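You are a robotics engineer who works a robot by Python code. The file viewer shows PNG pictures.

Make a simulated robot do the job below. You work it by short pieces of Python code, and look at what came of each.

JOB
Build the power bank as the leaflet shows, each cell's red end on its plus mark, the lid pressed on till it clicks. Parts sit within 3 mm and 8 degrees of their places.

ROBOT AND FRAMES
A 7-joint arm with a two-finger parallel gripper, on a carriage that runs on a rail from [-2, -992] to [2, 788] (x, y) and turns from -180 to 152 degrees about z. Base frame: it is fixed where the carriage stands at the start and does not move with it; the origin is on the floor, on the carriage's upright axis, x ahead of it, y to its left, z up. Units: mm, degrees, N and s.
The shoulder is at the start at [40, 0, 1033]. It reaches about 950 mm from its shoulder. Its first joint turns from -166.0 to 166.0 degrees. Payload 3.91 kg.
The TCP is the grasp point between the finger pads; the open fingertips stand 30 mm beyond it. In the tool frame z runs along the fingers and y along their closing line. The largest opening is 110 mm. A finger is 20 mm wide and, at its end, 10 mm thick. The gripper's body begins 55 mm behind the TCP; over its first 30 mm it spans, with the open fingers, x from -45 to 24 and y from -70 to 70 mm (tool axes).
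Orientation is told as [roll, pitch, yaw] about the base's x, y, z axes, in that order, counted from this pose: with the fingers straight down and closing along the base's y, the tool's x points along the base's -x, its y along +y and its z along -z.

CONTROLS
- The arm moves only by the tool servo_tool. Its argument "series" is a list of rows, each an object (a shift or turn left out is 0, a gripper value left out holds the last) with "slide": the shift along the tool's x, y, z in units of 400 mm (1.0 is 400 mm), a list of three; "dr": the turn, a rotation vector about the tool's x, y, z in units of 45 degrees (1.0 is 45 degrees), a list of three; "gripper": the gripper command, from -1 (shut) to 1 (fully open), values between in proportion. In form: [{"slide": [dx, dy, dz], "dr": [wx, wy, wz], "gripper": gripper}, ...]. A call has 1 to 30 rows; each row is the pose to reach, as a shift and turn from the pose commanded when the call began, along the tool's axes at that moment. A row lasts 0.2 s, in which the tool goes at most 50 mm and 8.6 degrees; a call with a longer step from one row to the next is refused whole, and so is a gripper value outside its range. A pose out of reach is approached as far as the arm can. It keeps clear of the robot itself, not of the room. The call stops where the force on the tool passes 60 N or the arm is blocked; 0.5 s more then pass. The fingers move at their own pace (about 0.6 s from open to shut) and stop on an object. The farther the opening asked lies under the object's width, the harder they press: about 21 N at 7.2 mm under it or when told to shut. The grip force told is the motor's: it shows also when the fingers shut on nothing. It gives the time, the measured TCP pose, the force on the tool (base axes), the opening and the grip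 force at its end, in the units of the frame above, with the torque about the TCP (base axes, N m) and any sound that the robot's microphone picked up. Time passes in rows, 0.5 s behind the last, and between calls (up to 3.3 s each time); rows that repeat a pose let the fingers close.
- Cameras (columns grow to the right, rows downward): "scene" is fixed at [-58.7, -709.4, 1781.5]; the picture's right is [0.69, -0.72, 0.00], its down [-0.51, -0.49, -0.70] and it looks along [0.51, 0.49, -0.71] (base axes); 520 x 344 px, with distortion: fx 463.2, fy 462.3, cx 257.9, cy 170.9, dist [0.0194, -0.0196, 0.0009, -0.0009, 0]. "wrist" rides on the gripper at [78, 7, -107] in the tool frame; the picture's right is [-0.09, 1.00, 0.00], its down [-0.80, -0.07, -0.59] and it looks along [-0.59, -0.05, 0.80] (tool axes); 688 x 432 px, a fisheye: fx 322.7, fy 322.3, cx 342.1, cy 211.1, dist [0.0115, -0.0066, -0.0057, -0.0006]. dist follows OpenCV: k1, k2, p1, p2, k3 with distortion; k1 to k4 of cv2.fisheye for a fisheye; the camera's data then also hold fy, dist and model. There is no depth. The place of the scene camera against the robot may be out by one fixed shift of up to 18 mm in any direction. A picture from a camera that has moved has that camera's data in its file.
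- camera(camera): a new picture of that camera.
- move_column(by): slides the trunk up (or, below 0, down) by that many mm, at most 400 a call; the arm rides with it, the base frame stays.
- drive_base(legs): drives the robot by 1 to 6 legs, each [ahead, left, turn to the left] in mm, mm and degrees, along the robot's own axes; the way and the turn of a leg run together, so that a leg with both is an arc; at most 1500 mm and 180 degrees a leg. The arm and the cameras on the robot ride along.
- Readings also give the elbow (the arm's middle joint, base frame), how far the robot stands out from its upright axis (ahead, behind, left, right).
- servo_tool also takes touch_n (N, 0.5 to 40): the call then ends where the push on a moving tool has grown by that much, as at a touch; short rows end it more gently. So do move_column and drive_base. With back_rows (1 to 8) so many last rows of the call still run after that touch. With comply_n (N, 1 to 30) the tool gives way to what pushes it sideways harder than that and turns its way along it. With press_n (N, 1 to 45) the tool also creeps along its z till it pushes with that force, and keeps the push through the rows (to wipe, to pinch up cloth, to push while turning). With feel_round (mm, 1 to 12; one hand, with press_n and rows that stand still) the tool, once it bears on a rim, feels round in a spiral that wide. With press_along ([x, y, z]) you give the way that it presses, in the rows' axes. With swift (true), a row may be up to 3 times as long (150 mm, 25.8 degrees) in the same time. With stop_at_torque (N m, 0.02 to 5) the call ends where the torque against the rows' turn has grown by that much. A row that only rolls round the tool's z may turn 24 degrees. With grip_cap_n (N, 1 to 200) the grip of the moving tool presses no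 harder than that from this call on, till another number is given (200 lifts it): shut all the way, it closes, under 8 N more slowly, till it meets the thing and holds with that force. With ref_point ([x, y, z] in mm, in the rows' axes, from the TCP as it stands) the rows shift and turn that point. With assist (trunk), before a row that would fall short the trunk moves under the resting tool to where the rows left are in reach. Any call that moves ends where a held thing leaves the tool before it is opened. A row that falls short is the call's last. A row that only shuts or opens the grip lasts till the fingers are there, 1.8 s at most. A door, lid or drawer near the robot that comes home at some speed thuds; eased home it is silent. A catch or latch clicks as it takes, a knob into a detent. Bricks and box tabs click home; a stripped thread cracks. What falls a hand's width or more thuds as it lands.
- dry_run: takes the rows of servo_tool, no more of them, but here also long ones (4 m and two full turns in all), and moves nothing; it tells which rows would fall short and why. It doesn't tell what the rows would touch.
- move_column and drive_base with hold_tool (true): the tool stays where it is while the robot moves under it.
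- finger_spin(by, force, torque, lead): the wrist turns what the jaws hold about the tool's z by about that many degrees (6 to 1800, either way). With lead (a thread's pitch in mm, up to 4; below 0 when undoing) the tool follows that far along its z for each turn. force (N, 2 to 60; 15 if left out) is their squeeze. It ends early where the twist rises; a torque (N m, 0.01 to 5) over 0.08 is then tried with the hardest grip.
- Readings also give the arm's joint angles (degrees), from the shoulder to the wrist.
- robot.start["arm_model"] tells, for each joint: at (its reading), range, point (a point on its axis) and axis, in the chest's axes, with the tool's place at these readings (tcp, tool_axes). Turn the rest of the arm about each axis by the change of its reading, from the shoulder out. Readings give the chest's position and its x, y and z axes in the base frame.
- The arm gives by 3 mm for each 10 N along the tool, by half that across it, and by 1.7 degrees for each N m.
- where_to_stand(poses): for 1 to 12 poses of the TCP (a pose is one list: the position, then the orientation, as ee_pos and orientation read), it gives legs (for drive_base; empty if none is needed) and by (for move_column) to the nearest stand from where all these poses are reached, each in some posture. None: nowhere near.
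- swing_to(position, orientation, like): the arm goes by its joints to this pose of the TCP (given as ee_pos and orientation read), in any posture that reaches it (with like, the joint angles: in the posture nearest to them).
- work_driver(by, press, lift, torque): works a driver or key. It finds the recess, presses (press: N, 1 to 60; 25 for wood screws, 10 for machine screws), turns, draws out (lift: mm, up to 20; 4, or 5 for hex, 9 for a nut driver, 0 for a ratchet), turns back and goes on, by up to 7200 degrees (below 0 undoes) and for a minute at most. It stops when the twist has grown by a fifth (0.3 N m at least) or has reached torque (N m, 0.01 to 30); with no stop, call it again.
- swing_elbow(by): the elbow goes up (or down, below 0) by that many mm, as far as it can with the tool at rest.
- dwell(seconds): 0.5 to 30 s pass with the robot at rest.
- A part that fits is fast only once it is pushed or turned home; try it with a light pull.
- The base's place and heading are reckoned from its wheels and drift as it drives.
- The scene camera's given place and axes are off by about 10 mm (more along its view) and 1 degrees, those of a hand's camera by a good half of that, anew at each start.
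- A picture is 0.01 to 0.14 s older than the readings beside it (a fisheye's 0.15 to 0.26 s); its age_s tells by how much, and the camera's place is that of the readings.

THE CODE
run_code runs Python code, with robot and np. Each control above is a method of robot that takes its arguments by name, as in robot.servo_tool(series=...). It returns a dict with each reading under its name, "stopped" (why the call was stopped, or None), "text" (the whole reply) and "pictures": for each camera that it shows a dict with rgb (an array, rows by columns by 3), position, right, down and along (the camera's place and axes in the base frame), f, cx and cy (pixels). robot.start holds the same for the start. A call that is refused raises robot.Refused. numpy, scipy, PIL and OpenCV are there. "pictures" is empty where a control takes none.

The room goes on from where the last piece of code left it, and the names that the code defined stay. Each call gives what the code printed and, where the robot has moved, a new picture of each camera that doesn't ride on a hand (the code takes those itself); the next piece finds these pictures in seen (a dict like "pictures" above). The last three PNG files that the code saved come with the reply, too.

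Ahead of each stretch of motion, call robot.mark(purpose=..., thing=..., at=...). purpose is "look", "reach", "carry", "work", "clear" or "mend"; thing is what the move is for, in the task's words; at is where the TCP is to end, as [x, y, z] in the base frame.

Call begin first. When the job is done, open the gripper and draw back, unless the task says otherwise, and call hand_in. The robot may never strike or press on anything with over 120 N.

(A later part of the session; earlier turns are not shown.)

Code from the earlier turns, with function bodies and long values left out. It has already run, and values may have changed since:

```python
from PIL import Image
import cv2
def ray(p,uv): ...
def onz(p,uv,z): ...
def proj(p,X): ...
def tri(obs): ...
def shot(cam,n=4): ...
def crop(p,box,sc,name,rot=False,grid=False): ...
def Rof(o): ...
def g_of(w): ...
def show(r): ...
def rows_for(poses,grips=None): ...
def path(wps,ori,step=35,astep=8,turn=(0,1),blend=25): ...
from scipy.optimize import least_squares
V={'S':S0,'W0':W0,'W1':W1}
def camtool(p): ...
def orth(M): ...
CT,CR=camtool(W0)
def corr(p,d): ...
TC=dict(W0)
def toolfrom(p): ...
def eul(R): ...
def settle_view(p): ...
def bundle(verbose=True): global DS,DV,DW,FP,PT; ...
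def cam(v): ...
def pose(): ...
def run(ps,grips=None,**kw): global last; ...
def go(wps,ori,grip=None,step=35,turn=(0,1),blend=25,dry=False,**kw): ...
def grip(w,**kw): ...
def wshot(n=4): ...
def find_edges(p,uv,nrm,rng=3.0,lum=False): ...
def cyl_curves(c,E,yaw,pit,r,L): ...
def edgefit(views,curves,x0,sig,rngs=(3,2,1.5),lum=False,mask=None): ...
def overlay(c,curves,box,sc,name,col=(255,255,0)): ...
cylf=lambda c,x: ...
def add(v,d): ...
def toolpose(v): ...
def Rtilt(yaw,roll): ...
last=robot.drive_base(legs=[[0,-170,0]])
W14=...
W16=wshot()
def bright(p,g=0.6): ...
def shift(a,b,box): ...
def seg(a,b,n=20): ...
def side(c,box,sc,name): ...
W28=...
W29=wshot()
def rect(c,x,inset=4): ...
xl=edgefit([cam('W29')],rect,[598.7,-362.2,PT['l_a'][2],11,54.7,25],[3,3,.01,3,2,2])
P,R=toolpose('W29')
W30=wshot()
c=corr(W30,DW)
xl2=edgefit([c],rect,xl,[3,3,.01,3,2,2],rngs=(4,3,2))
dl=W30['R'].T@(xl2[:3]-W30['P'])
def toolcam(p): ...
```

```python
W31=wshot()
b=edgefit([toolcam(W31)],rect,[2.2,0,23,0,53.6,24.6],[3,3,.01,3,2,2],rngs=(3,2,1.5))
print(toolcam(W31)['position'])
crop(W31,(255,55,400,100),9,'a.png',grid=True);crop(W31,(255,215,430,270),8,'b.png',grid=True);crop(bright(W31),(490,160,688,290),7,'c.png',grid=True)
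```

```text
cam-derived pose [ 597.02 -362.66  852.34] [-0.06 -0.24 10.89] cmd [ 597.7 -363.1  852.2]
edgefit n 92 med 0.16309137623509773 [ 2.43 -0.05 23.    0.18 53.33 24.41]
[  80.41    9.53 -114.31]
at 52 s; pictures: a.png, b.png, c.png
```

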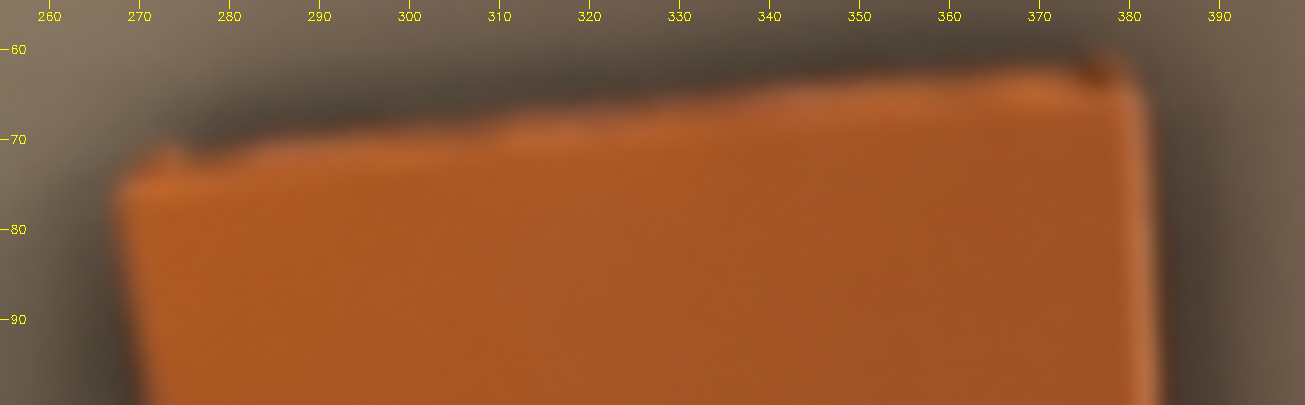

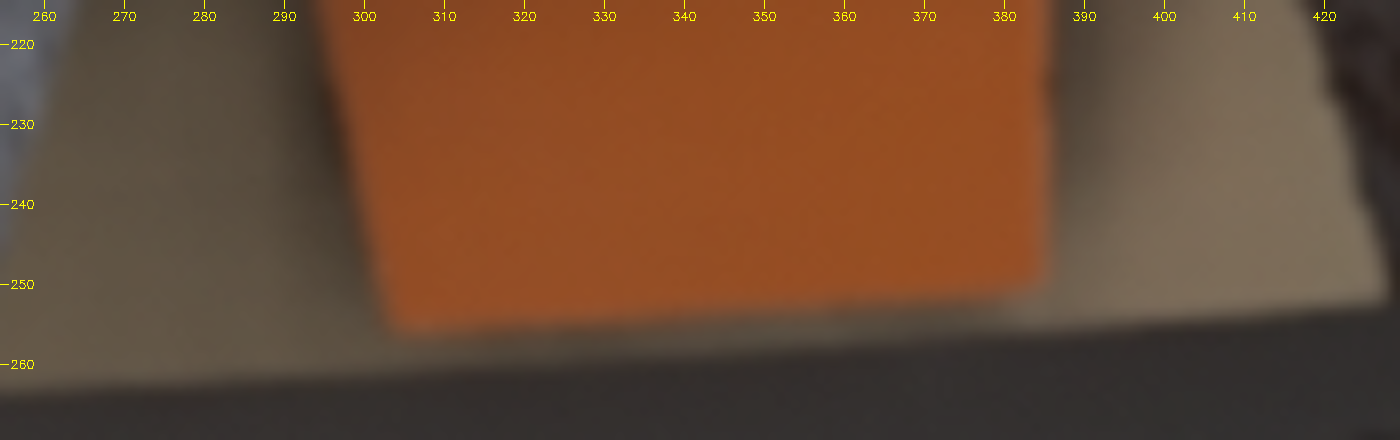

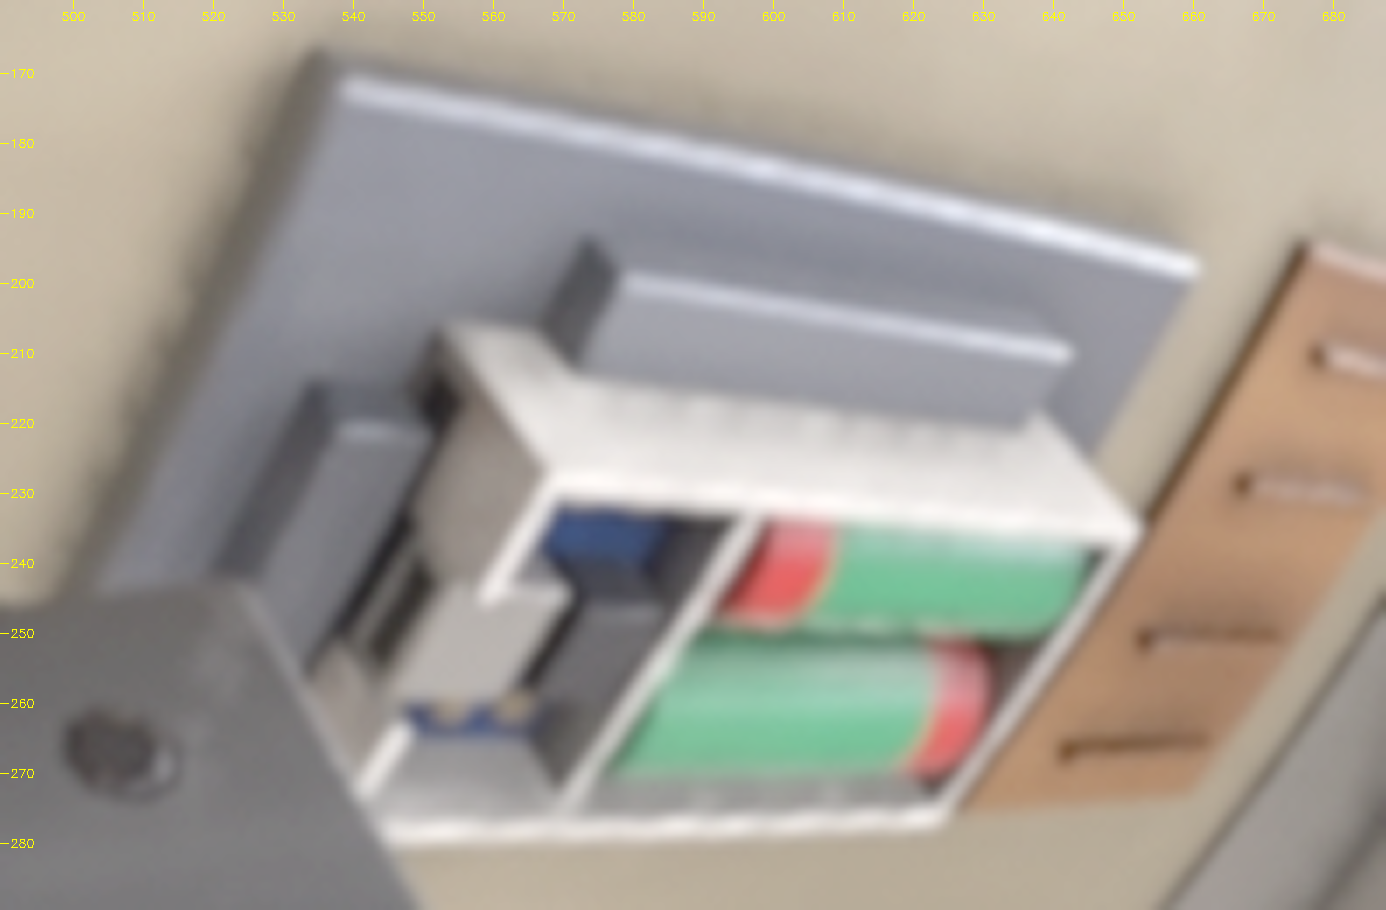

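```python
def pnp(p,d,rot=0.15):
    def res(x):
        q=dict(p);q['position']=p['position']+x[:3];c=corr(q,DW+np.r_[0,0,0,x[3:]])
        return np.r_[((proj(c,[PT[n] for n in d])-list(d.values()))/.5).ravel(),x[3:]/rot]
    s=least_squares(res,np.zeros(6),loss='soft_l1');print('pose',p['P']+s.x[:3],'shift',s.x,'res',(s.fun[:-3]*.5).round(1));return s.x
pnp(W29,{'p_nm':(518.5,149),'p_np':(644.3,179),'c_nm':(549.5,201),'c_np':(633.5,213.7),'c_fp':(609,254),'fence_nm':(558.3,175),'fence_np':(625,188.7)})
pnp(W31,{'p_nm':(537.8,171),'p_np':(661.3,197.3),'c_nm':(568.5,228.5),'c_np':(650.7,235.3),'c_fp':(623.7,276.5),'fence_nm':(578,198.8),'fence_np':(643,209.5)})
```

```text
pose [ 599.69 -360.17  881.25] shift [ 0.84  1.75  0.26  0.01  0.   -0.02] res [ 0.1 -0.8 -0.1  0.2 -0.9  0.3  0.4  0.   0.3 -0.4  0.5  0.5 -0.9 -0.1]
pose [ 598.66 -360.46  855.06] shift [ 1.27  1.89  2.73  0.04 -0.01  0.05] res [ 0.1 -0.6  0.1  0.3 -0.5  0.1  0.4  0.3 -0.2 -0.5  0.7  0.4 -0.7 -0.2]
at 52 s; pictures: none, as the robot has not moved
```

```python
def rest(t=0.5):
    global last
    last=robot.dwell(seconds=t);show(last)
rest()
W31=wshot()
b=edgefit([toolcam(W31)],rect,[2.2,0,23,0,54,24.8],[3,3,.01,3,2,2],rngs=(2.5,2,1.5))
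```

```text
{'stopped': None, 'time_s': 52.4, 'ee_pos': [597.2, -361.2, 852.7], 'orientation': [-0.1, -0.3, 10.9], 'contact_force': [0.6, 0.6, 0.7], 'ft_torque': [0.0, 0.0, 0.01], 'grip_width': 72.4, 'grasp_force': 0.0, 'joint angles': [20.9, 45.4, 2.9, 87.2, -2.8, 47.3, -27.8]}
  > mean force: [0.3, 0.17, -0.17]
cam-derived pose [ 597.09 -362.67  852.59] [-0.08 -0.28 10.9 ] cmd [ 597.7 -363.1  852.2]
edgefit n 61 med 0.11315781170478312 [ 2.34 -0.3  23.    0.14 54.07 24.93]
at 52 s; pictures: scene
```

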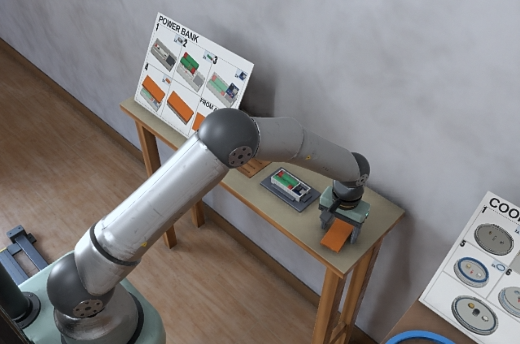

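```python
grip(0,grip_cap_n=200)
if 46<last['grip_width']<51.5:
    W32=wshot()
    robot.mark(purpose='carry',thing='lid',at=[626.5,-172,875])
    go([(597.7,-363.1,908),(626.7,-171.9,915),(626.7,-171.9,900)],(0,0,90.0),step=28,turn=(.15,.85),blend=25)
    rest();W33=wshot();crop(bright(W33),(220,10,450,270),4,'a.png',grid=True);crop(bright(W33),(245,15,410,100),8,'b.png',grid=True)
```

```text
{'stopped': None, 'time_s': 53.7, 'ee_pos': [597.3, -361.1, 852.7], 'orientation': [-0.1, -0.3, 10.9], 'contact_force': [-0.3, -1.0, 0.8], 'ft_torque': [-0.02, -0.01, 0.0], 'grip_width': 49.4, 'grasp_force': 20.7, 'joint angles': [20.9, 45.4, 2.9, 87.2, -2.8, 47.3, -27.8]}
  > mean force: [0.1, -0.09, 0.03]
  > joints allow a turn about the tool's z of: [240.0, -180.0]
cam-derived pose [ 597.09 -362.55  852.49] [-0.07 -0.28 10.9 ] cmd [ 597.7 -363.1  852.2]
{'stopped': None, 'time_s': 56.8, 'ee_pos': [628.0, -173.4, 904.0], 'orientation': [-0.2, 0.3, 89.5], 'contact_force': [0.2, -0.2, 0.1], 'ft_torque': [0.03, -0.01, 0.0], 'grip_width': 49.4, 'grasp_force': 21.3, 'joint angles': [14.5, 42.7, 21.7, 86.4, -18.3, 54.2, -76.7]}
  > joints allow a turn about the tool's z of: [300.0, -120.0]
{'stopped': None, 'time_s': 57.3, 'ee_pos': [627.2, -172.9, 902.6], 'orientation': [-0.2, 0.3, 89.5], 'contact_force': [-0.6, -1.0, 0.1], 'ft_torque': [0.06, 0.0, -0.02], 'grip_width': 49.4, 'grasp_force': 20.8, 'joint angles': [14.5, 42.7, 21.7, 86.3, -18.3, 54.2, -76.7]}
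  > mean force: [0.22, 0.21, -0.34]
cam-derived pose [ 627.44 -172.25  902.54] [-0.31  0.15 89.52] cmd [ 626.7 -171.9  900. ]
at 57 s; pictures: scene, a.png, b.png
```

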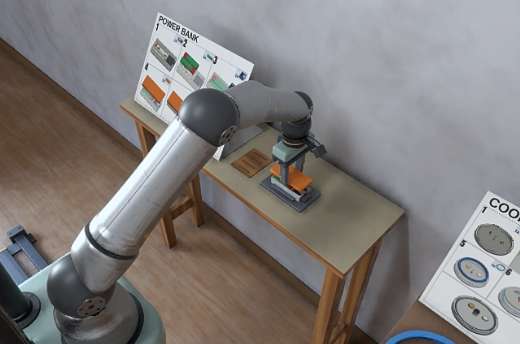

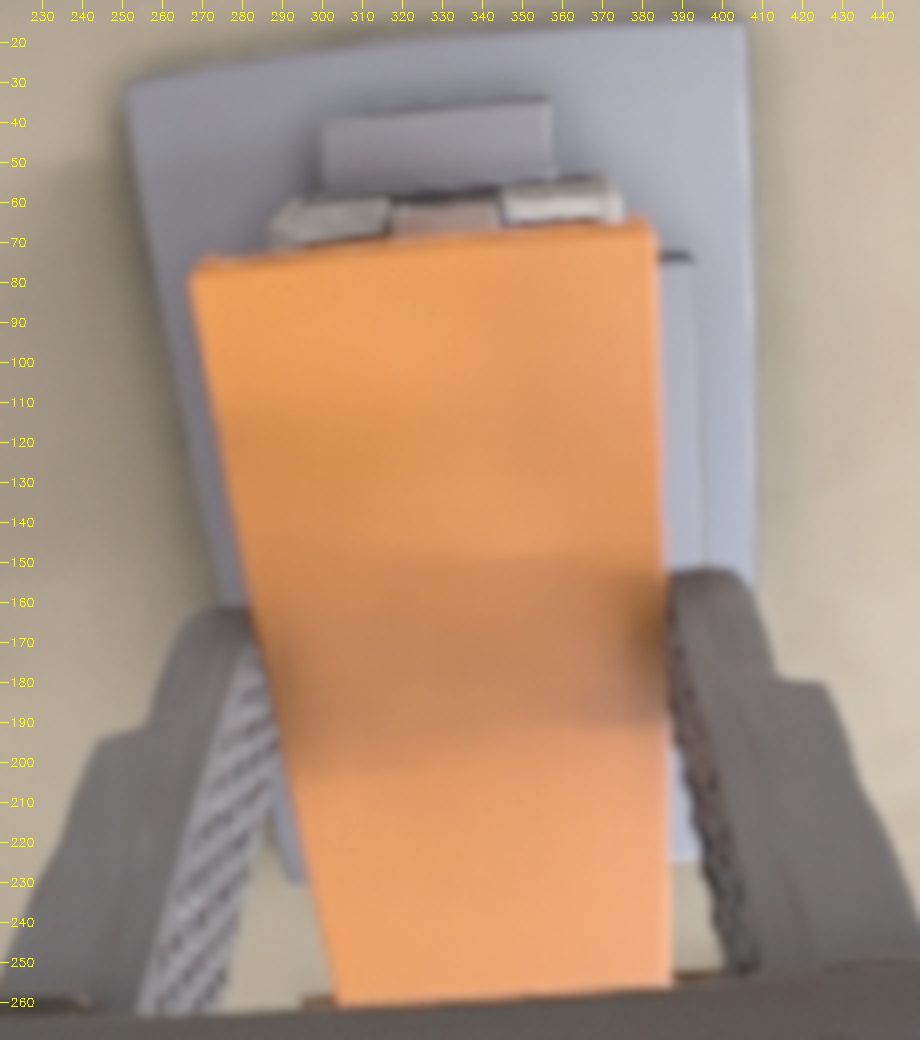

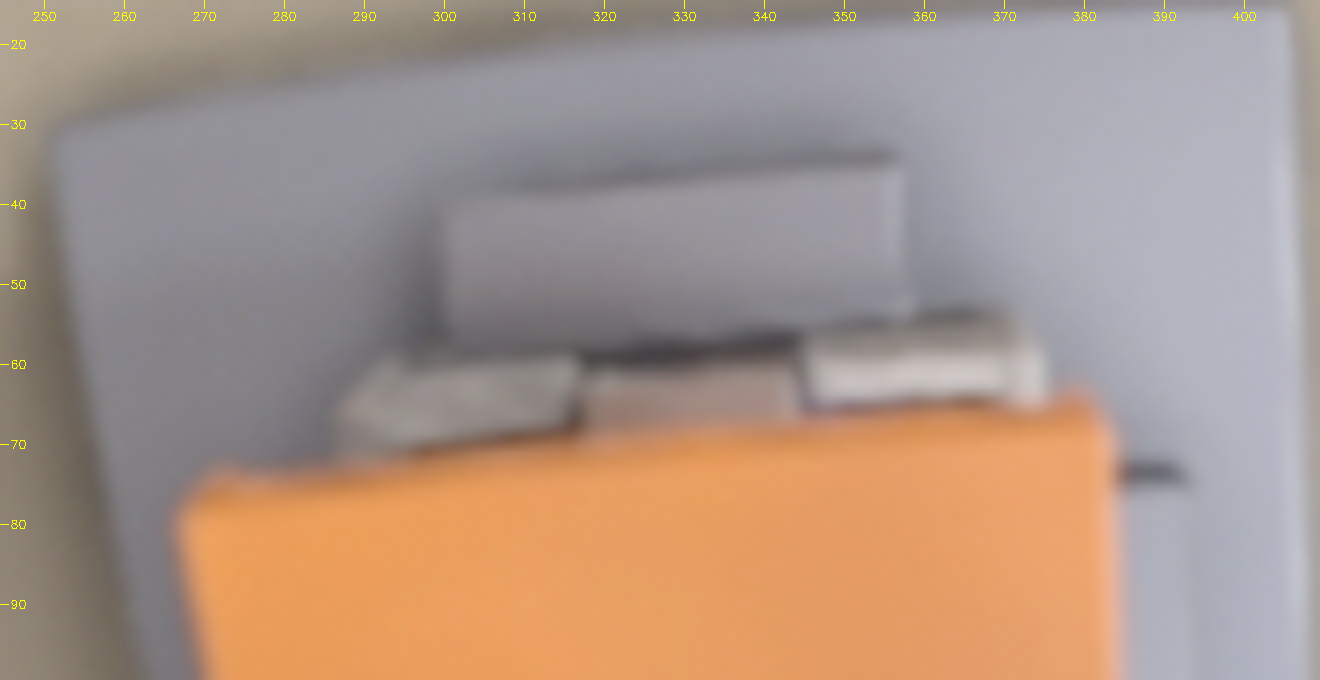

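```python
c=corr(W33,DW);P,R=W33['P'],W33['R'];print(P,eul(R))
lm=lambda c,U:(U[:,1]<148)|((U[:,1]>205)&(U[:,1]<250))
LT=edgefit([toolcam(W33)],rect,[1.5,0,23,0,54.7,24.9],[3,3,.01,3,.01,2],rngs=(3,2,1.5),mask=lm)
LT0=edgefit([toolcam(W32)],rect,[1.5,0,23,0,54.7,24.9],[3,3,.01,3,.01,2],rngs=(3,2,1.5),mask=lm)
print('lid centre',P+R@LT[:3],'near end',P+R@(LT[:3]+[54.7,54.7*np.radians(LT[3]),0]),'yaw',eul(R)[2]-LT[3])
pm=lambda c,U:(U[:,1]<150)|((U[:,1]>215)&(U[:,1]<235)&(((U[:,0]>388)&(U[:,0]<394))|((U[:,0]>286)&(U[:,0]<294))))
JP=edgefit([c],rect,[626.7,-173.3,827,89.7,74.3,44.3],[3,3,.01,3,2,2],rngs=(4,2,1.5),mask=pm)
zr=849.4
print('outer',onz(c,[(286.3,67),(375.6,61)],zr),'notch',onz(c,[(317,63),(345,61)],zr),'inner end',onz(c,[(305,69.8),(360,64.6)],zr))
# case against jig in earlier views
for w in (W14,W16,W28):
    cc=corr(w,DW)
    j=edgefit([cc],rect,[626.7,-173.3,827,89.7,74.3,44.3],[3,3,.01,3,2,2],rngs=(5,3,1.5),mask=lambda c,U:(U[:,1]<185)|((U[:,0]>400)&(U[:,1]<245)))
    k=edgefit([cc],lambda c,x:rect(c,x)[:2],[j[0],-173.4,849.4,89.85,52.6,22.9],[3,.01,.01,3,.01,2],rngs=(3,2,1.5),mask=lambda c,U:(U[:,1]<152)|((U[:,0]>392)&(U[:,1]<200)))
overlay(c,rect(c,JP),(220,10,450,270),4,'a.png')
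```

```text
[ 627.02 -172.32  901.42] [-0.31  0.15 89.52]
edgefit n 44 med 0.13862281347138808 [ 0.76  0.26 23.   -0.07 54.7  24.84]
edgefit n 54 med 0.13702098046452957 [-0.1   0.28 23.    0.05 54.7  25.02]
lid centre [ 626.88 -173.14  878.42] near end [ 626.48 -227.84  878.56] yaw 89.58346017133286
edgefit n 52 med 0.1143539227862449 [ 625.87 -172.22  827.     89.73   73.85   43.85]
outer [[ 647.62 -225.06  849.4 ]
 [ 602.17 -223.4   849.4 ]] notch [[ 631.73 -225.08  849.4 ]
 [ 617.57 -224.63  849.4 ]] inner end [[ 638.27 -222.25  849.4 ]
 [ 610.19 -222.07  849.4 ]]
edgefit n 56 med 0.10350277598806448 [ 626.61 -172.53  827.     89.62   74.62   44.25]
edgefit n 45 med 0.0802983480792304 [ 626.39 -173.4   849.4    89.69   52.6    22.97]
edgefit n 52 med 0.13514194969776147 [ 627.01 -173.56  827.     89.77   74.16   43.96]
edgefit n 40 med 0.10982453856401438 [ 626.97 -173.4   849.4    89.85   52.6    22.77]
edgefit n 55 med 0.20043164441631378 [ 626.48 -172.73  827.     89.62   74.08   43.95]
edgefit n 7 med 0.06290808780417416 [ 626.28 -173.4   849.4    89.25   52.6    22.78]
at 57 s; pictures: a.png
```

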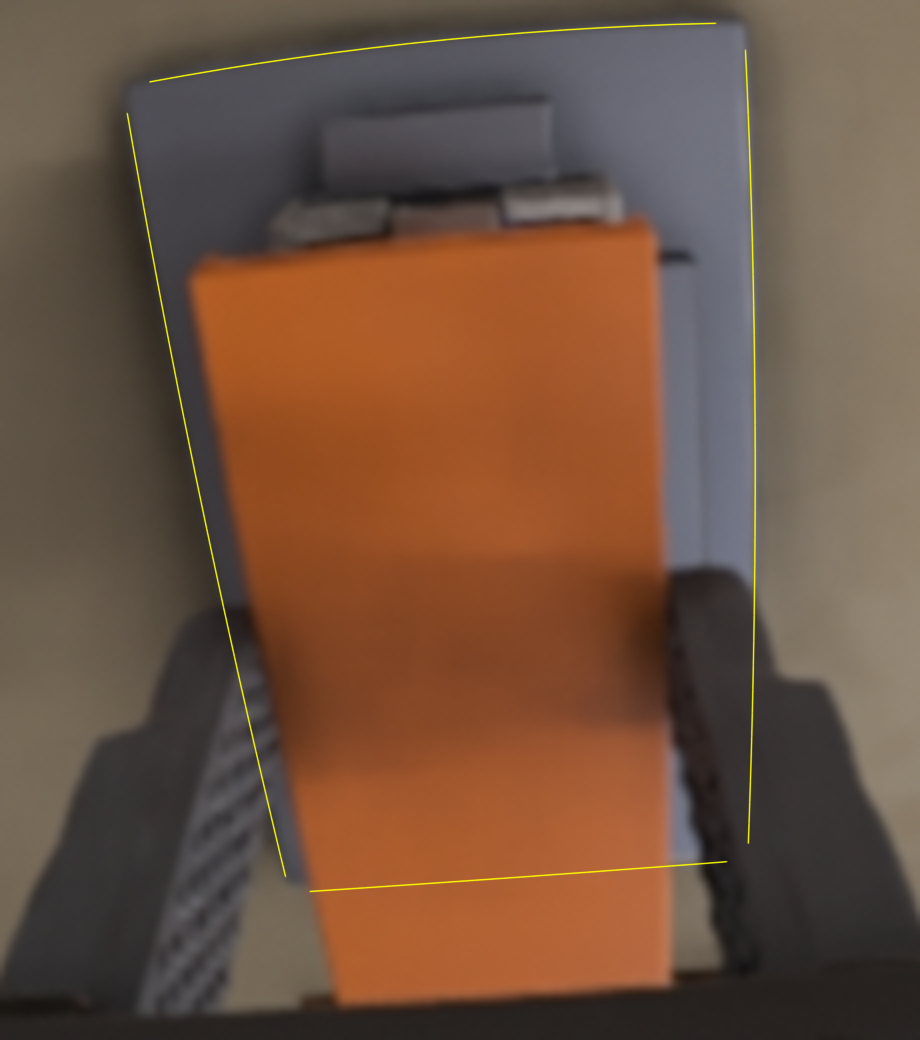

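```python
P,R=pose();R1=Rof((0,-0.1,89.9))
run([(P+[-1.1,0.1,-z],R1) for z in (7,12,15,16.5)])
rest();W34=wshot()
def lidcheck(w):
    c=corr(w,DW);P,R=w['P'],w['R']
    LT=edgefit([toolcam(w)],rect,[0.8,0.26,23,0,54.7,24.9],[3,3,.01,3,.01,2],rngs=(2,1.5),mask=lm)
    J=edgefit([c],rect,JP,[3,3,3,3,.01,.01],rngs=(4,2,1.5),mask=lambda c,U:(U[:,1]<150))
    lc=P+R@np.r_[0.3,LT[1],23]
    print('lid centre',lc,'yaw',eul(R)[2]-LT[3],'| case centre',J[:3]+[-0.6,-0.2,22.4],'yaw',J[3]-0.2,'| need',J[:2]+[-0.6,-0.2]-lc[:2])
lidcheck(W34)
crop(bright(W34),(235,15,425,110),7,'b.png',grid=True)
```

```text
{'stopped': None, 'time_s': 58.4, 'ee_pos': [627.3, -172.9, 884.5], 'orientation': [-0.2, 0.3, 89.5], 'contact_force': [-0.2, 0.8, -0.3], 'ft_torque': [0.01, 0.0, 0.03], 'grip_width': 49.4, 'grasp_force': 20.9, 'joint angles': [14.2, 44.0, 21.2, 87.2, -18.8, 52.0, -76.2]}
  > joints allow a turn about the tool's z of: [300.0, -120.0]
{'stopped': None, 'time_s': 58.9, 'ee_pos': [627.3, -173.0, 884.5], 'orientation': [-0.2, 0.3, 89.5], 'contact_force': [0.3, 0.3, -0.1], 'ft_torque': [0.0, -0.01, -0.02], 'grip_width': 49.4, 'grasp_force': 20.9, 'joint angles': [14.2, 44.0, 21.2, 87.2, -18.8, 52.0, -76.2]}
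  > mean force: [-0.41, 0.26, -0.3]
cam-derived pose [ 625.88 -173.61  884.39] [-0.27  0.18 89.49] cmd [ 625.6 -171.8  883.5]
edgefit n 43 med 0.1305360164710672 [ 0.52  0.23 23.   -0.03 54.7  24.87]
edgefit n 46 med 0.10450254532354881 [ 626.63 -172.73  827.95   89.62   73.85   43.85]
lid centre [ 626.12 -172.95  861.03] yaw 89.51944458297547 | case centre [ 626.03 -172.93  850.35] yaw 89.42237967644829 | need [-0.09  0.02]
at 59 s; pictures: scene, b.png
```

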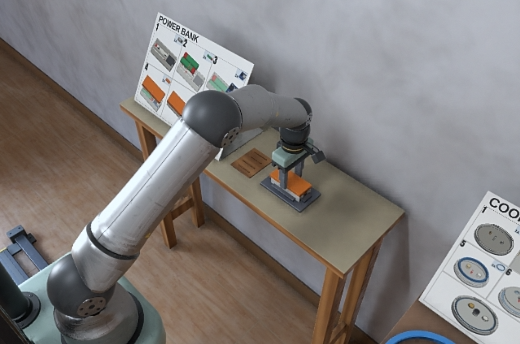

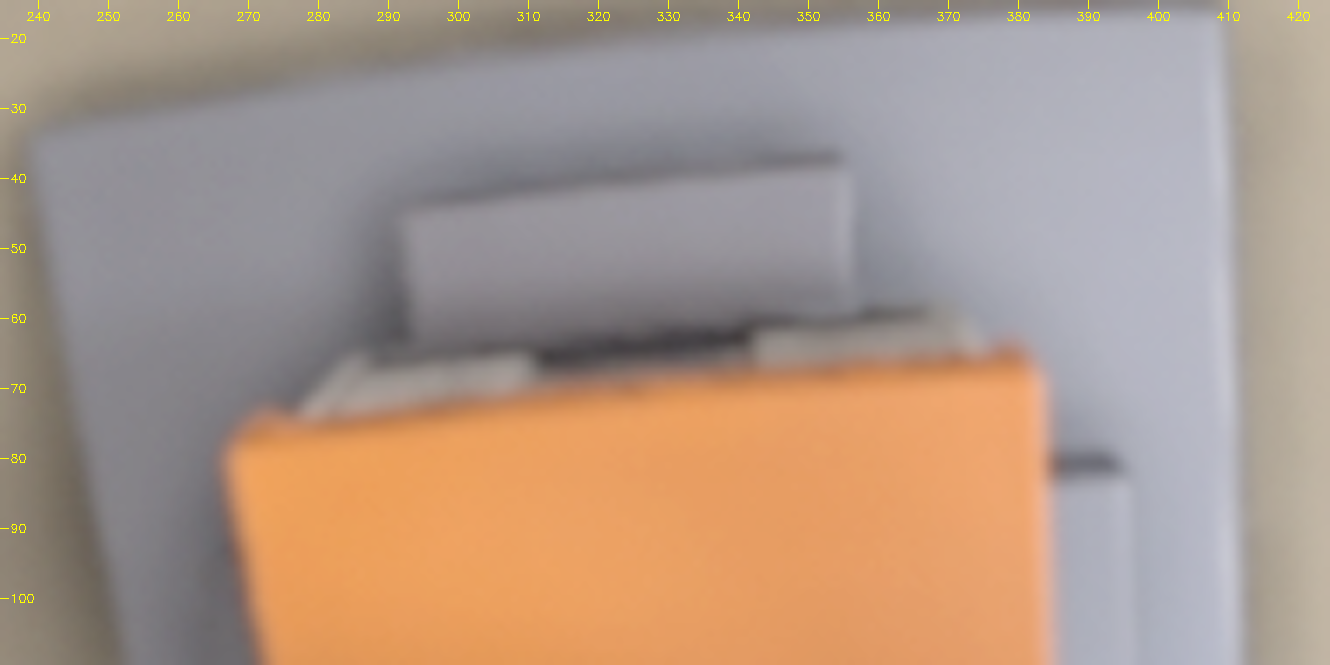

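```python
P,R=pose()
run([(P+[-0.1,0.3,-z],R) for z in np.arange(1.2,11,1.2)],touch_n=5)
rest();W35=wshot();lidcheck(W35)
crop(bright(W35),(235,15,425,110),7,'b.png',grid=True);crop(bright(W35),(220,10,450,270),4,'a.png',grid=True)
```

```text
{'stopped': "stopped in row 9: the force on the tool changed by as much as was asked; the commanded pose now lies on the row's line, as far along as the tool got", 'time_s': 61.2, 'ee_pos': [626.4, -173.2, 878.0], 'orientation': [-0.2, 0.4, 89.5], 'contact_force': [0.9, -3.0, 0.6], 'ft_torque': [-0.02, 0.0, 0.05], 'grip_width': 49.4, 'grasp_force': 21.5, 'joint angles': [14.0, 44.6, 20.9, 87.4, -19.1, 51.3, -76.0]}
  > joints allow a turn about the tool's z of: [300.0, -120.0]
  > stopped in row 9: the force on the tool changed by as much as was asked; the commanded pose now lies on the row's line, as far along as the tool got
{'stopped': None, 'time_s': 61.8, 'ee_pos': [626.4, -173.1, 878.0], 'orientation': [-0.2, 0.4, 89.5], 'contact_force': [-0.6, -2.8, 0.3], 'ft_torque': [-0.05, -0.02, 0.03], 'grip_width': 49.4, 'grasp_force': 21.2, 'joint angles': [14.0, 44.6, 20.9, 87.4, -19.1, 51.3, -76.0]}
  > mean force: [0.81, -2.85, 0.47]
cam-derived pose [ 626.27 -174.41  878.18] [-0.33  0.34 89.52] cmd [ 626.4 -173.2  878. ]
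edgefit n 41 med 0.08792227596573424 [ 0.44  0.23 23.   -0.09 54.7  24.9 ]
edgefit n 44 med 0.15732944227862258 [ 626.83 -173.45  828.66   89.66   73.85   43.85]
lid centre [ 626.27 -173.84  855.04] yaw 89.61590907757495 | case centre [ 626.23 -173.65  851.06] yaw 89.45756609350337 | need [-0.04  0.19]
at 62 s; pictures: scene, b.png, a.png
```

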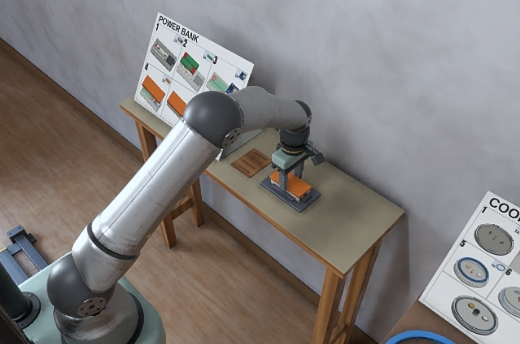

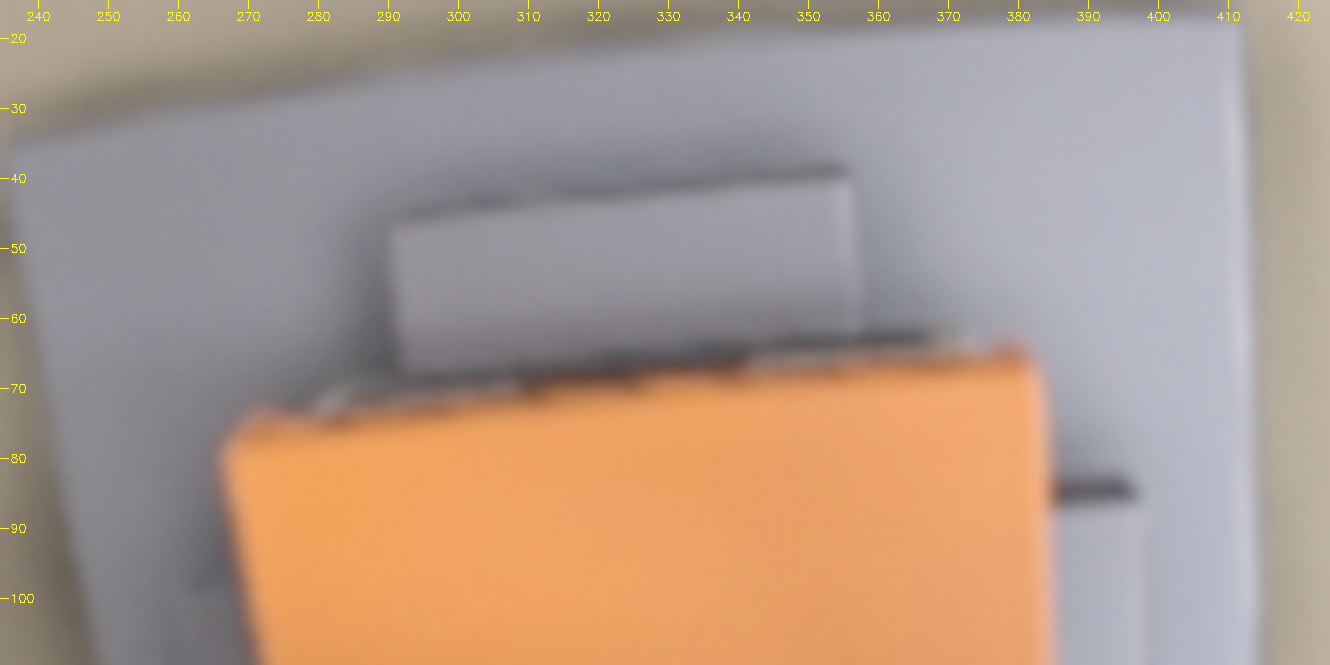

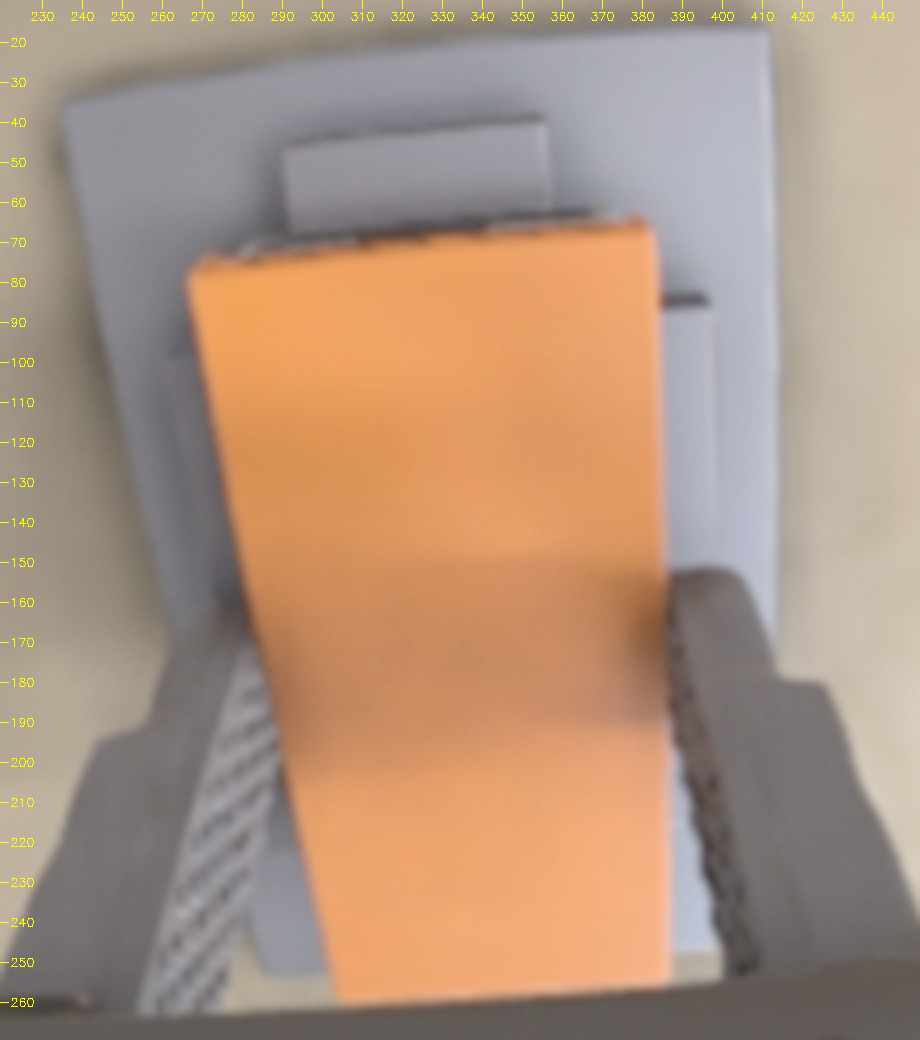

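```python
robot.mark(purpose='work',thing='lid',at=[626.4,-173.4,876])
P,R=pose()
run([(P+[0.1,-0.4,-z],R) for z in (1.5,3,4.5,6,7.5,8.5,8.5)])
W36=wshot();lidcheck(W36)
crop(bright(W36),(220,10,450,270),4,'a.png',grid=True)
```

```text
{'stopped': None, 'time_s': 63.2, 'ee_pos': [626.2, -173.6, 875.9], 'orientation': [-0.4, 0.1, 89.4], 'contact_force': [-0.3, -2.7, 13.0], 'ft_torque': [0.08, 0.1, 0.03], 'grip_width': 49.7, 'grasp_force': 20.4, 'joint angles': [14.1, 44.8, 20.9, 87.5, -19.1, 50.9, -76.1]}
  > joints allow a turn about the tool's z of: [300.0, -120.0]
  > heard: snap
cam-derived pose [ 626.34 -173.57  875.38] [-0.43  0.05 89.53] cmd [ 626.5 -173.6  869.5]
edgefit n 52 med 0.1447649482254418 [ 1.43  0.24 23.   -0.08 54.7  24.93]
edgefit n 44 med 0.13336403650381898 [ 626.82 -173.09  824.64   89.55   73.85   43.85]
lid centre [ 626.29 -173.92  849.92] yaw 89.60638987314736 | case centre [ 626.22 -173.29  847.04] yaw 89.34650222581348 | need [-0.07  0.63]
at 63 s; pictures: scene, a.png
```

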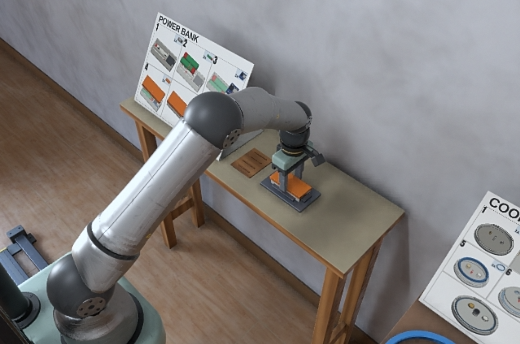

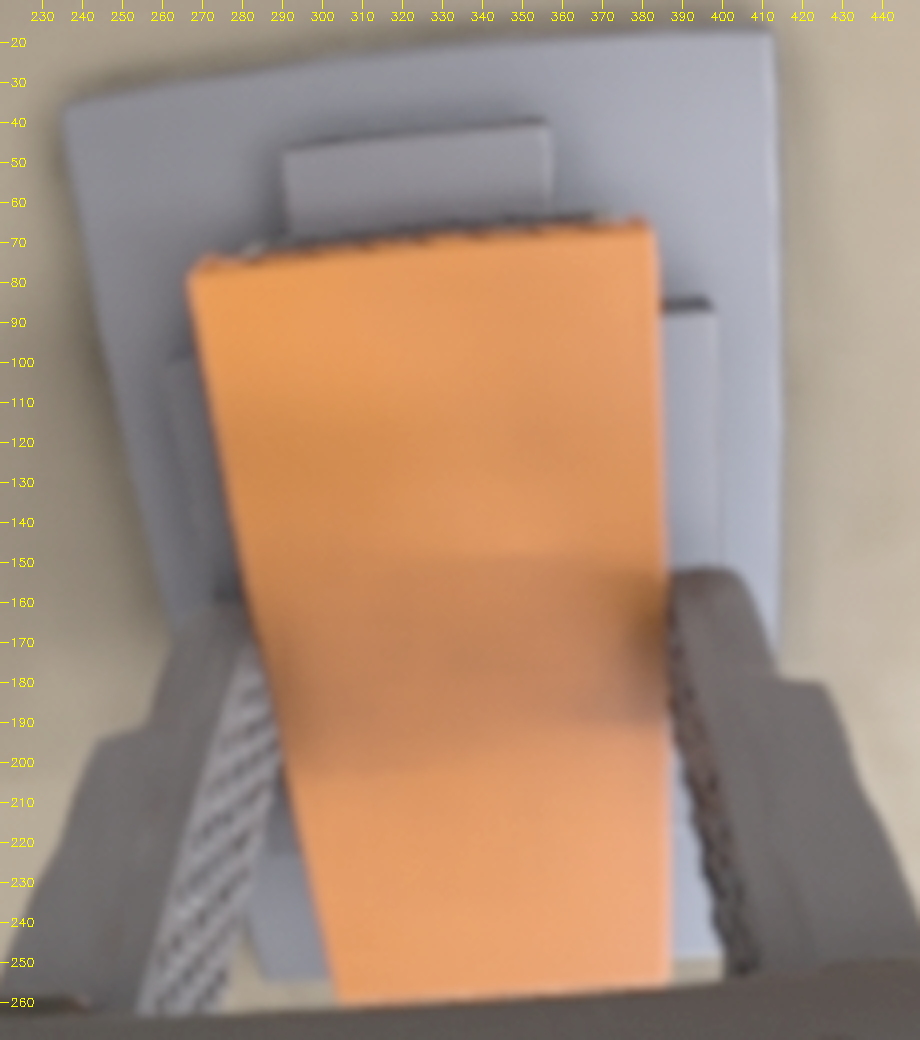

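```python
P,R=pose()
run([(P+[0,-0.3,z],R) for z in (3.5,6.5,8.3,8.3,8.3)])
W37=wshot();W37['P']=(W37['ee']+W37['camP'])/2;W37['position']=W37['P']+W37['R']@CT;lidcheck(W37)
ims=[]
for w in (W35,W36,W37): ims.append(cv2.resize(bright(w)['rgb'][35:95,255:405],None,fx=7,fy=7,interpolation=cv2.INTER_CUBIC))
Image.fromarray(np.vstack(ims)).save('a.png')
```

```text
{'stopped': None, 'time_s': 64.3, 'ee_pos': [626.8, -173.1, 877.5], 'orientation': [-0.3, 0.5, 89.6], 'contact_force': [0.4, -3.4, -1.9], 'ft_torque': [-0.18, 0.02, 0.01], 'grip_width': 49.6, 'grasp_force': 21.1, 'joint angles': [13.8, 44.6, 20.8, 87.4, -19.3, 51.2, -75.8]}
  > mean force: [0.45, -1.97, -2.62]
  > joints allow a turn about the tool's z of: [300.0, -120.0]
cam-derived pose [ 626.4  -173.04  876.78] [-0.3   0.42 89.52] cmd [ 626.5 -173.9  877.8]
edgefit n 41 med 0.08031588381470953 [ 0.88  0.23 23.   -0.04 54.7  24.93]
edgefit n 44 med 0.16382051004580692 [ 627.17 -172.64  828.68   89.62   73.85   43.85]
lid centre [ 626.48 -173.54  854.14] yaw 89.56197465709532 | case centre [ 626.57 -172.84  851.08] yaw 89.41883554141523 | need [0.09 0.7 ]
at 64 s; pictures: scene, a.png
```

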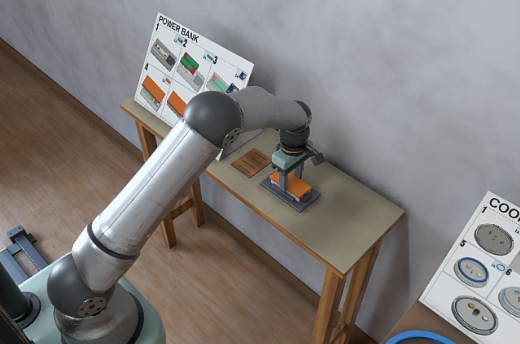

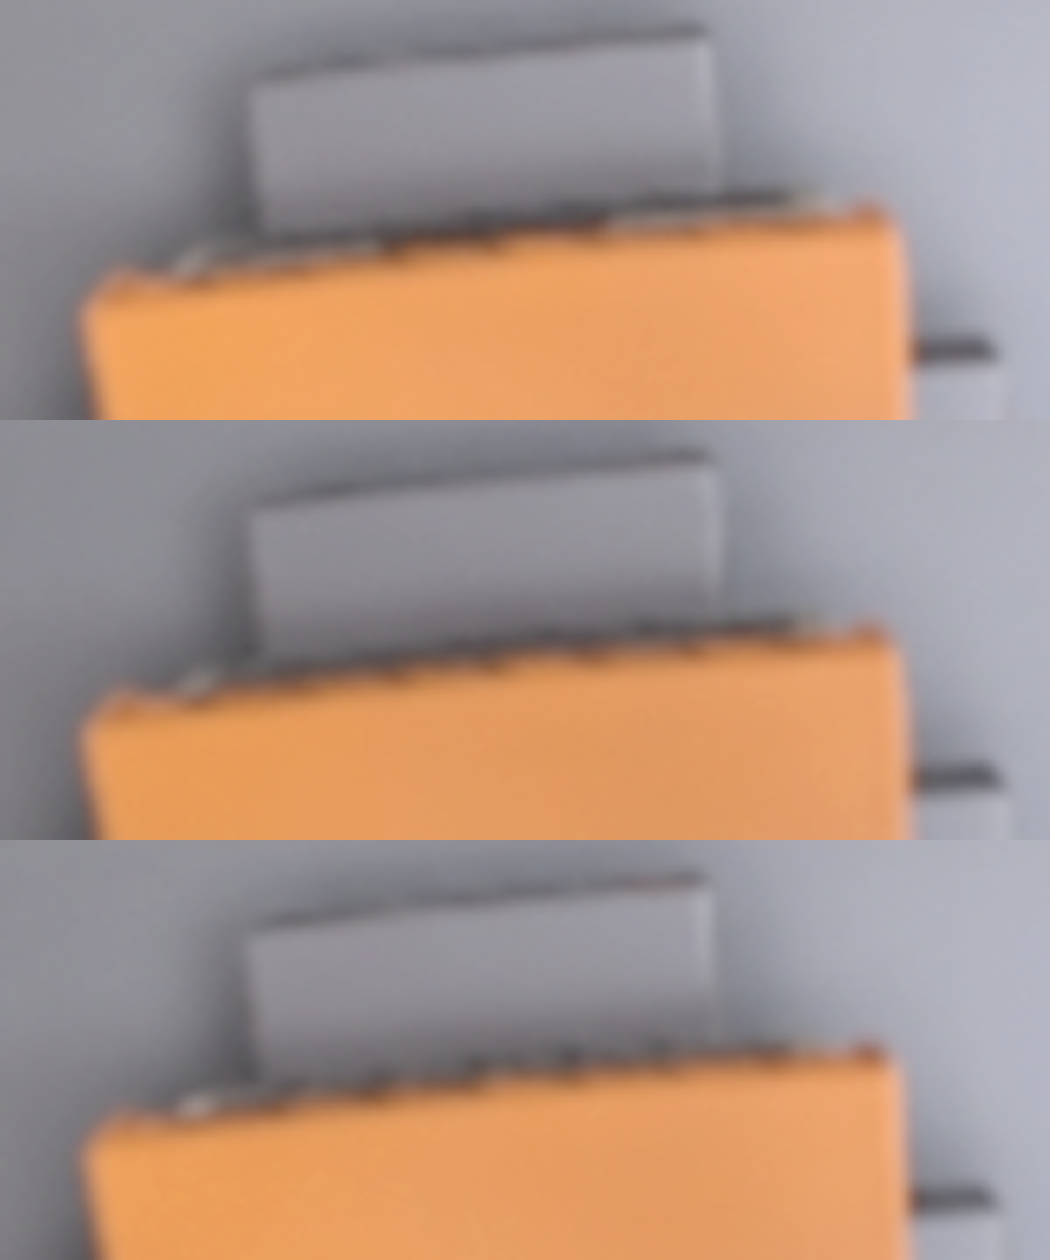

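```python
P,R=pose()
run([(P+[0,-0.2,-2],R),(P+[0,-0.2,-4],R)])
robot.mark(purpose='clear',thing='lid',at=[600,-174,990])
grip(75)
P,R=pose()
go([P+[0,0,40],(600,-174,990)],(0,0,89.9),grip=110,step=30)
rest();W38=wshot();S38=shot('scene',8)
crop(W38,(0,0,688,432),2,'a.png');crop(S38,(250,150,335,220),13,'b.png')
c=corr(W38,DW)
J=edgefit([c],rect,[626.6,-173,827,89.7,73.85,43.85],[3,3,3,3,.01,.01],rngs=(4,2,1.5))
Lf=edgefit([c],rect,[J[0],J[1],J[2]+25,89.6,54.4,24.9],[3,3,3,3,.01,.01],rngs=(3,2,1.5));print(Lf[:4]-J[:4])
```

```text
{'stopped': None, 'time_s': 64.9, 'ee_pos': [625.2, -173.8, 875.6], 'orientation': [-0.2, 0.0, 89.7], 'contact_force': [-2.5, -2.1, 5.1], 'ft_torque': [-0.01, 0.09, 0.04], 'grip_width': 49.6, 'grasp_force': 20.4, 'joint angles': [14.1, 44.9, 20.9, 87.3, -19.1, 51.2, -76.2]}
  > joints allow a turn about the tool's z of: [300.0, -120.0]
{'stopped': None, 'time_s': 66.3, 'ee_pos': [625.1, -173.8, 875.7], 'orientation': [-0.2, 0.0, 89.6], 'contact_force': [0.6, 0.5, -0.1], 'ft_torque': [0.05, 0.01, 0.0], 'grip_width': 74.3, 'grasp_force': 0.0, 'joint angles': [14.2, 44.8, 21.0, 87.5, -19.1, 51.1, -76.2]}
  > mean force: [-0.01, -0.21, 0.06]
  > joints allow a turn about the tool's z of: [300.0, -120.0]
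{'stopped': None, 'time_s': 67.8, 'ee_pos': [600.2, -172.8, 990.8], 'orientation': [-0.1, -0.2, 90.0], 'contact_force': [-0.6, -0.5, 0.5], 'ft_torque': [0.01, -0.02, 0.01], 'grip_width': 109.6, 'grasp_force': 0.1, 'joint angles': [17.3, 32.9, 24.4, 88.6, -14.6, 61.7, -79.3]}
  > joints allow a turn about the tool's z of: [300.0, -120.0]
{'stopped': None, 'time_s': 68.3, 'ee_pos': [600.2, -172.9, 990.6], 'orientation': [-0.1, -0.2, 90.0], 'contact_force': [-0.6, 0.0, -0.1], 'ft_torque': [0.0, -0.01, 0.02], 'grip_width': 109.6, 'grasp_force': 0.1, 'joint angles': [17.3, 32.9, 24.4, 88.5, -14.5, 61.7, -79.3]}
  > mean force: [0.22, 0.12, -0.33]
cam-derived pose [ 598.9  -174.57  989.64] [ 0.02 -0.17 90.04] cmd [ 600. -174.  990.]
edgefit n 90 med 0.28120164290708155 [ 626.3  -173.27  828.22   89.55   73.85   43.85]
edgefit n 92 med 0.09392288356504151 [ 625.64 -173.8   854.34   89.54   54.4    25.14]
[-0.66 -0.53 26.12 -0.  ]
at 68 s; pictures: scene, a.png, b.png
```

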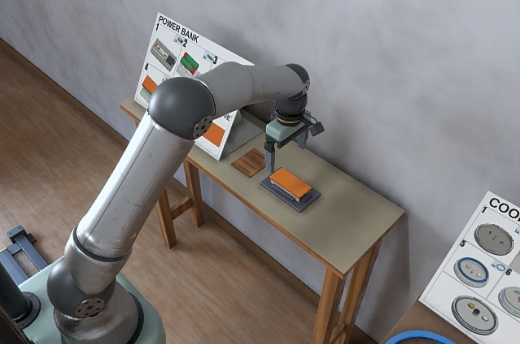

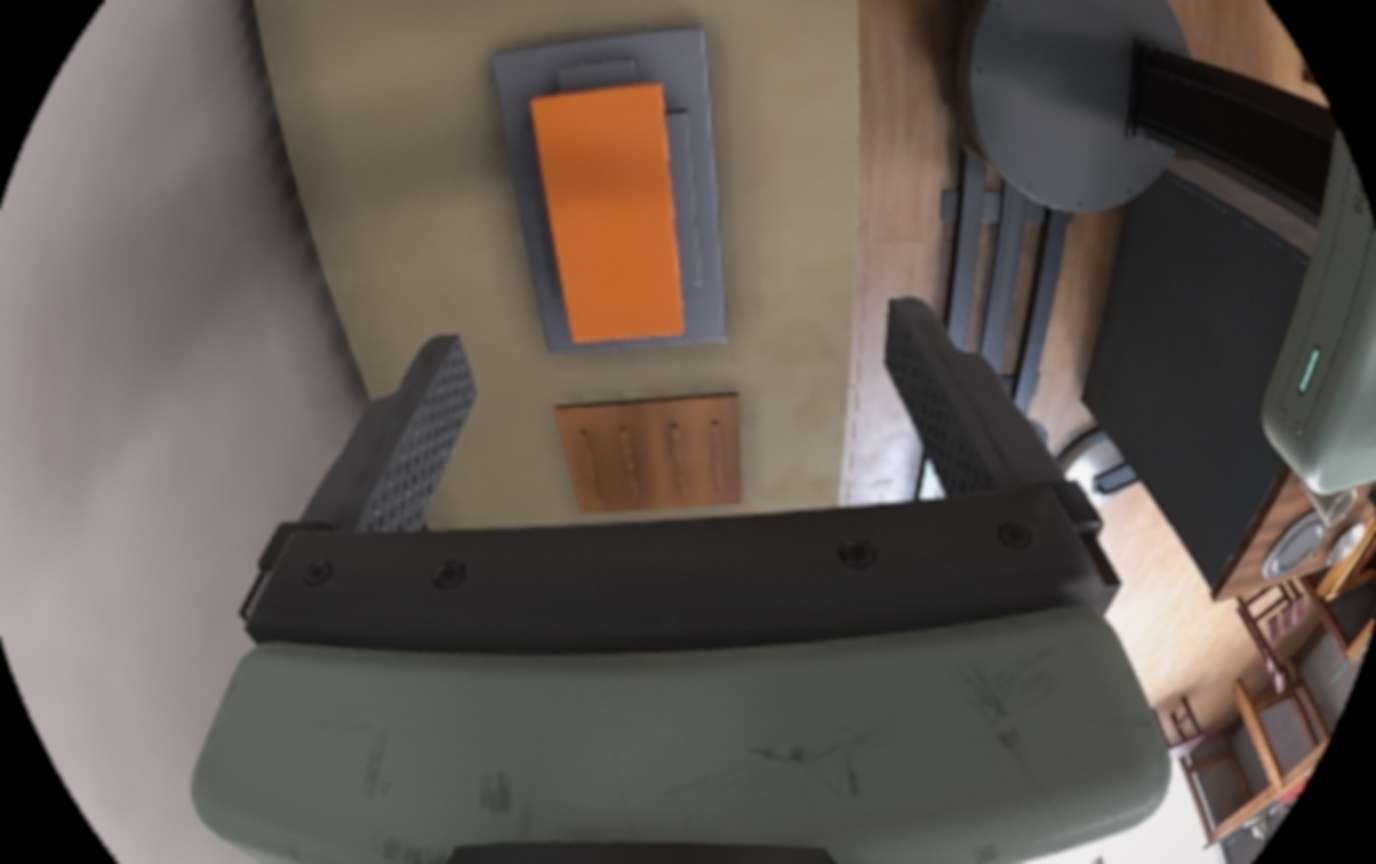

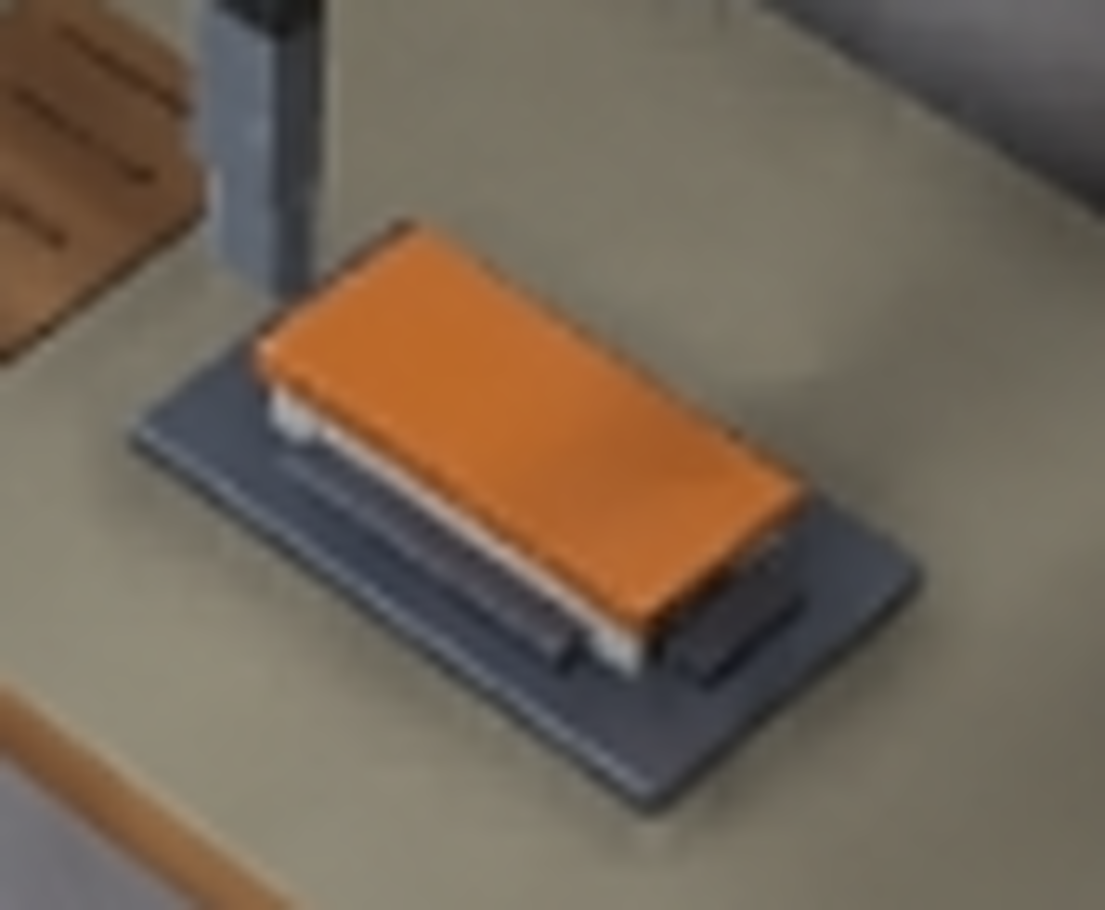

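Request:
hand_in()

```text
Handed in.
```

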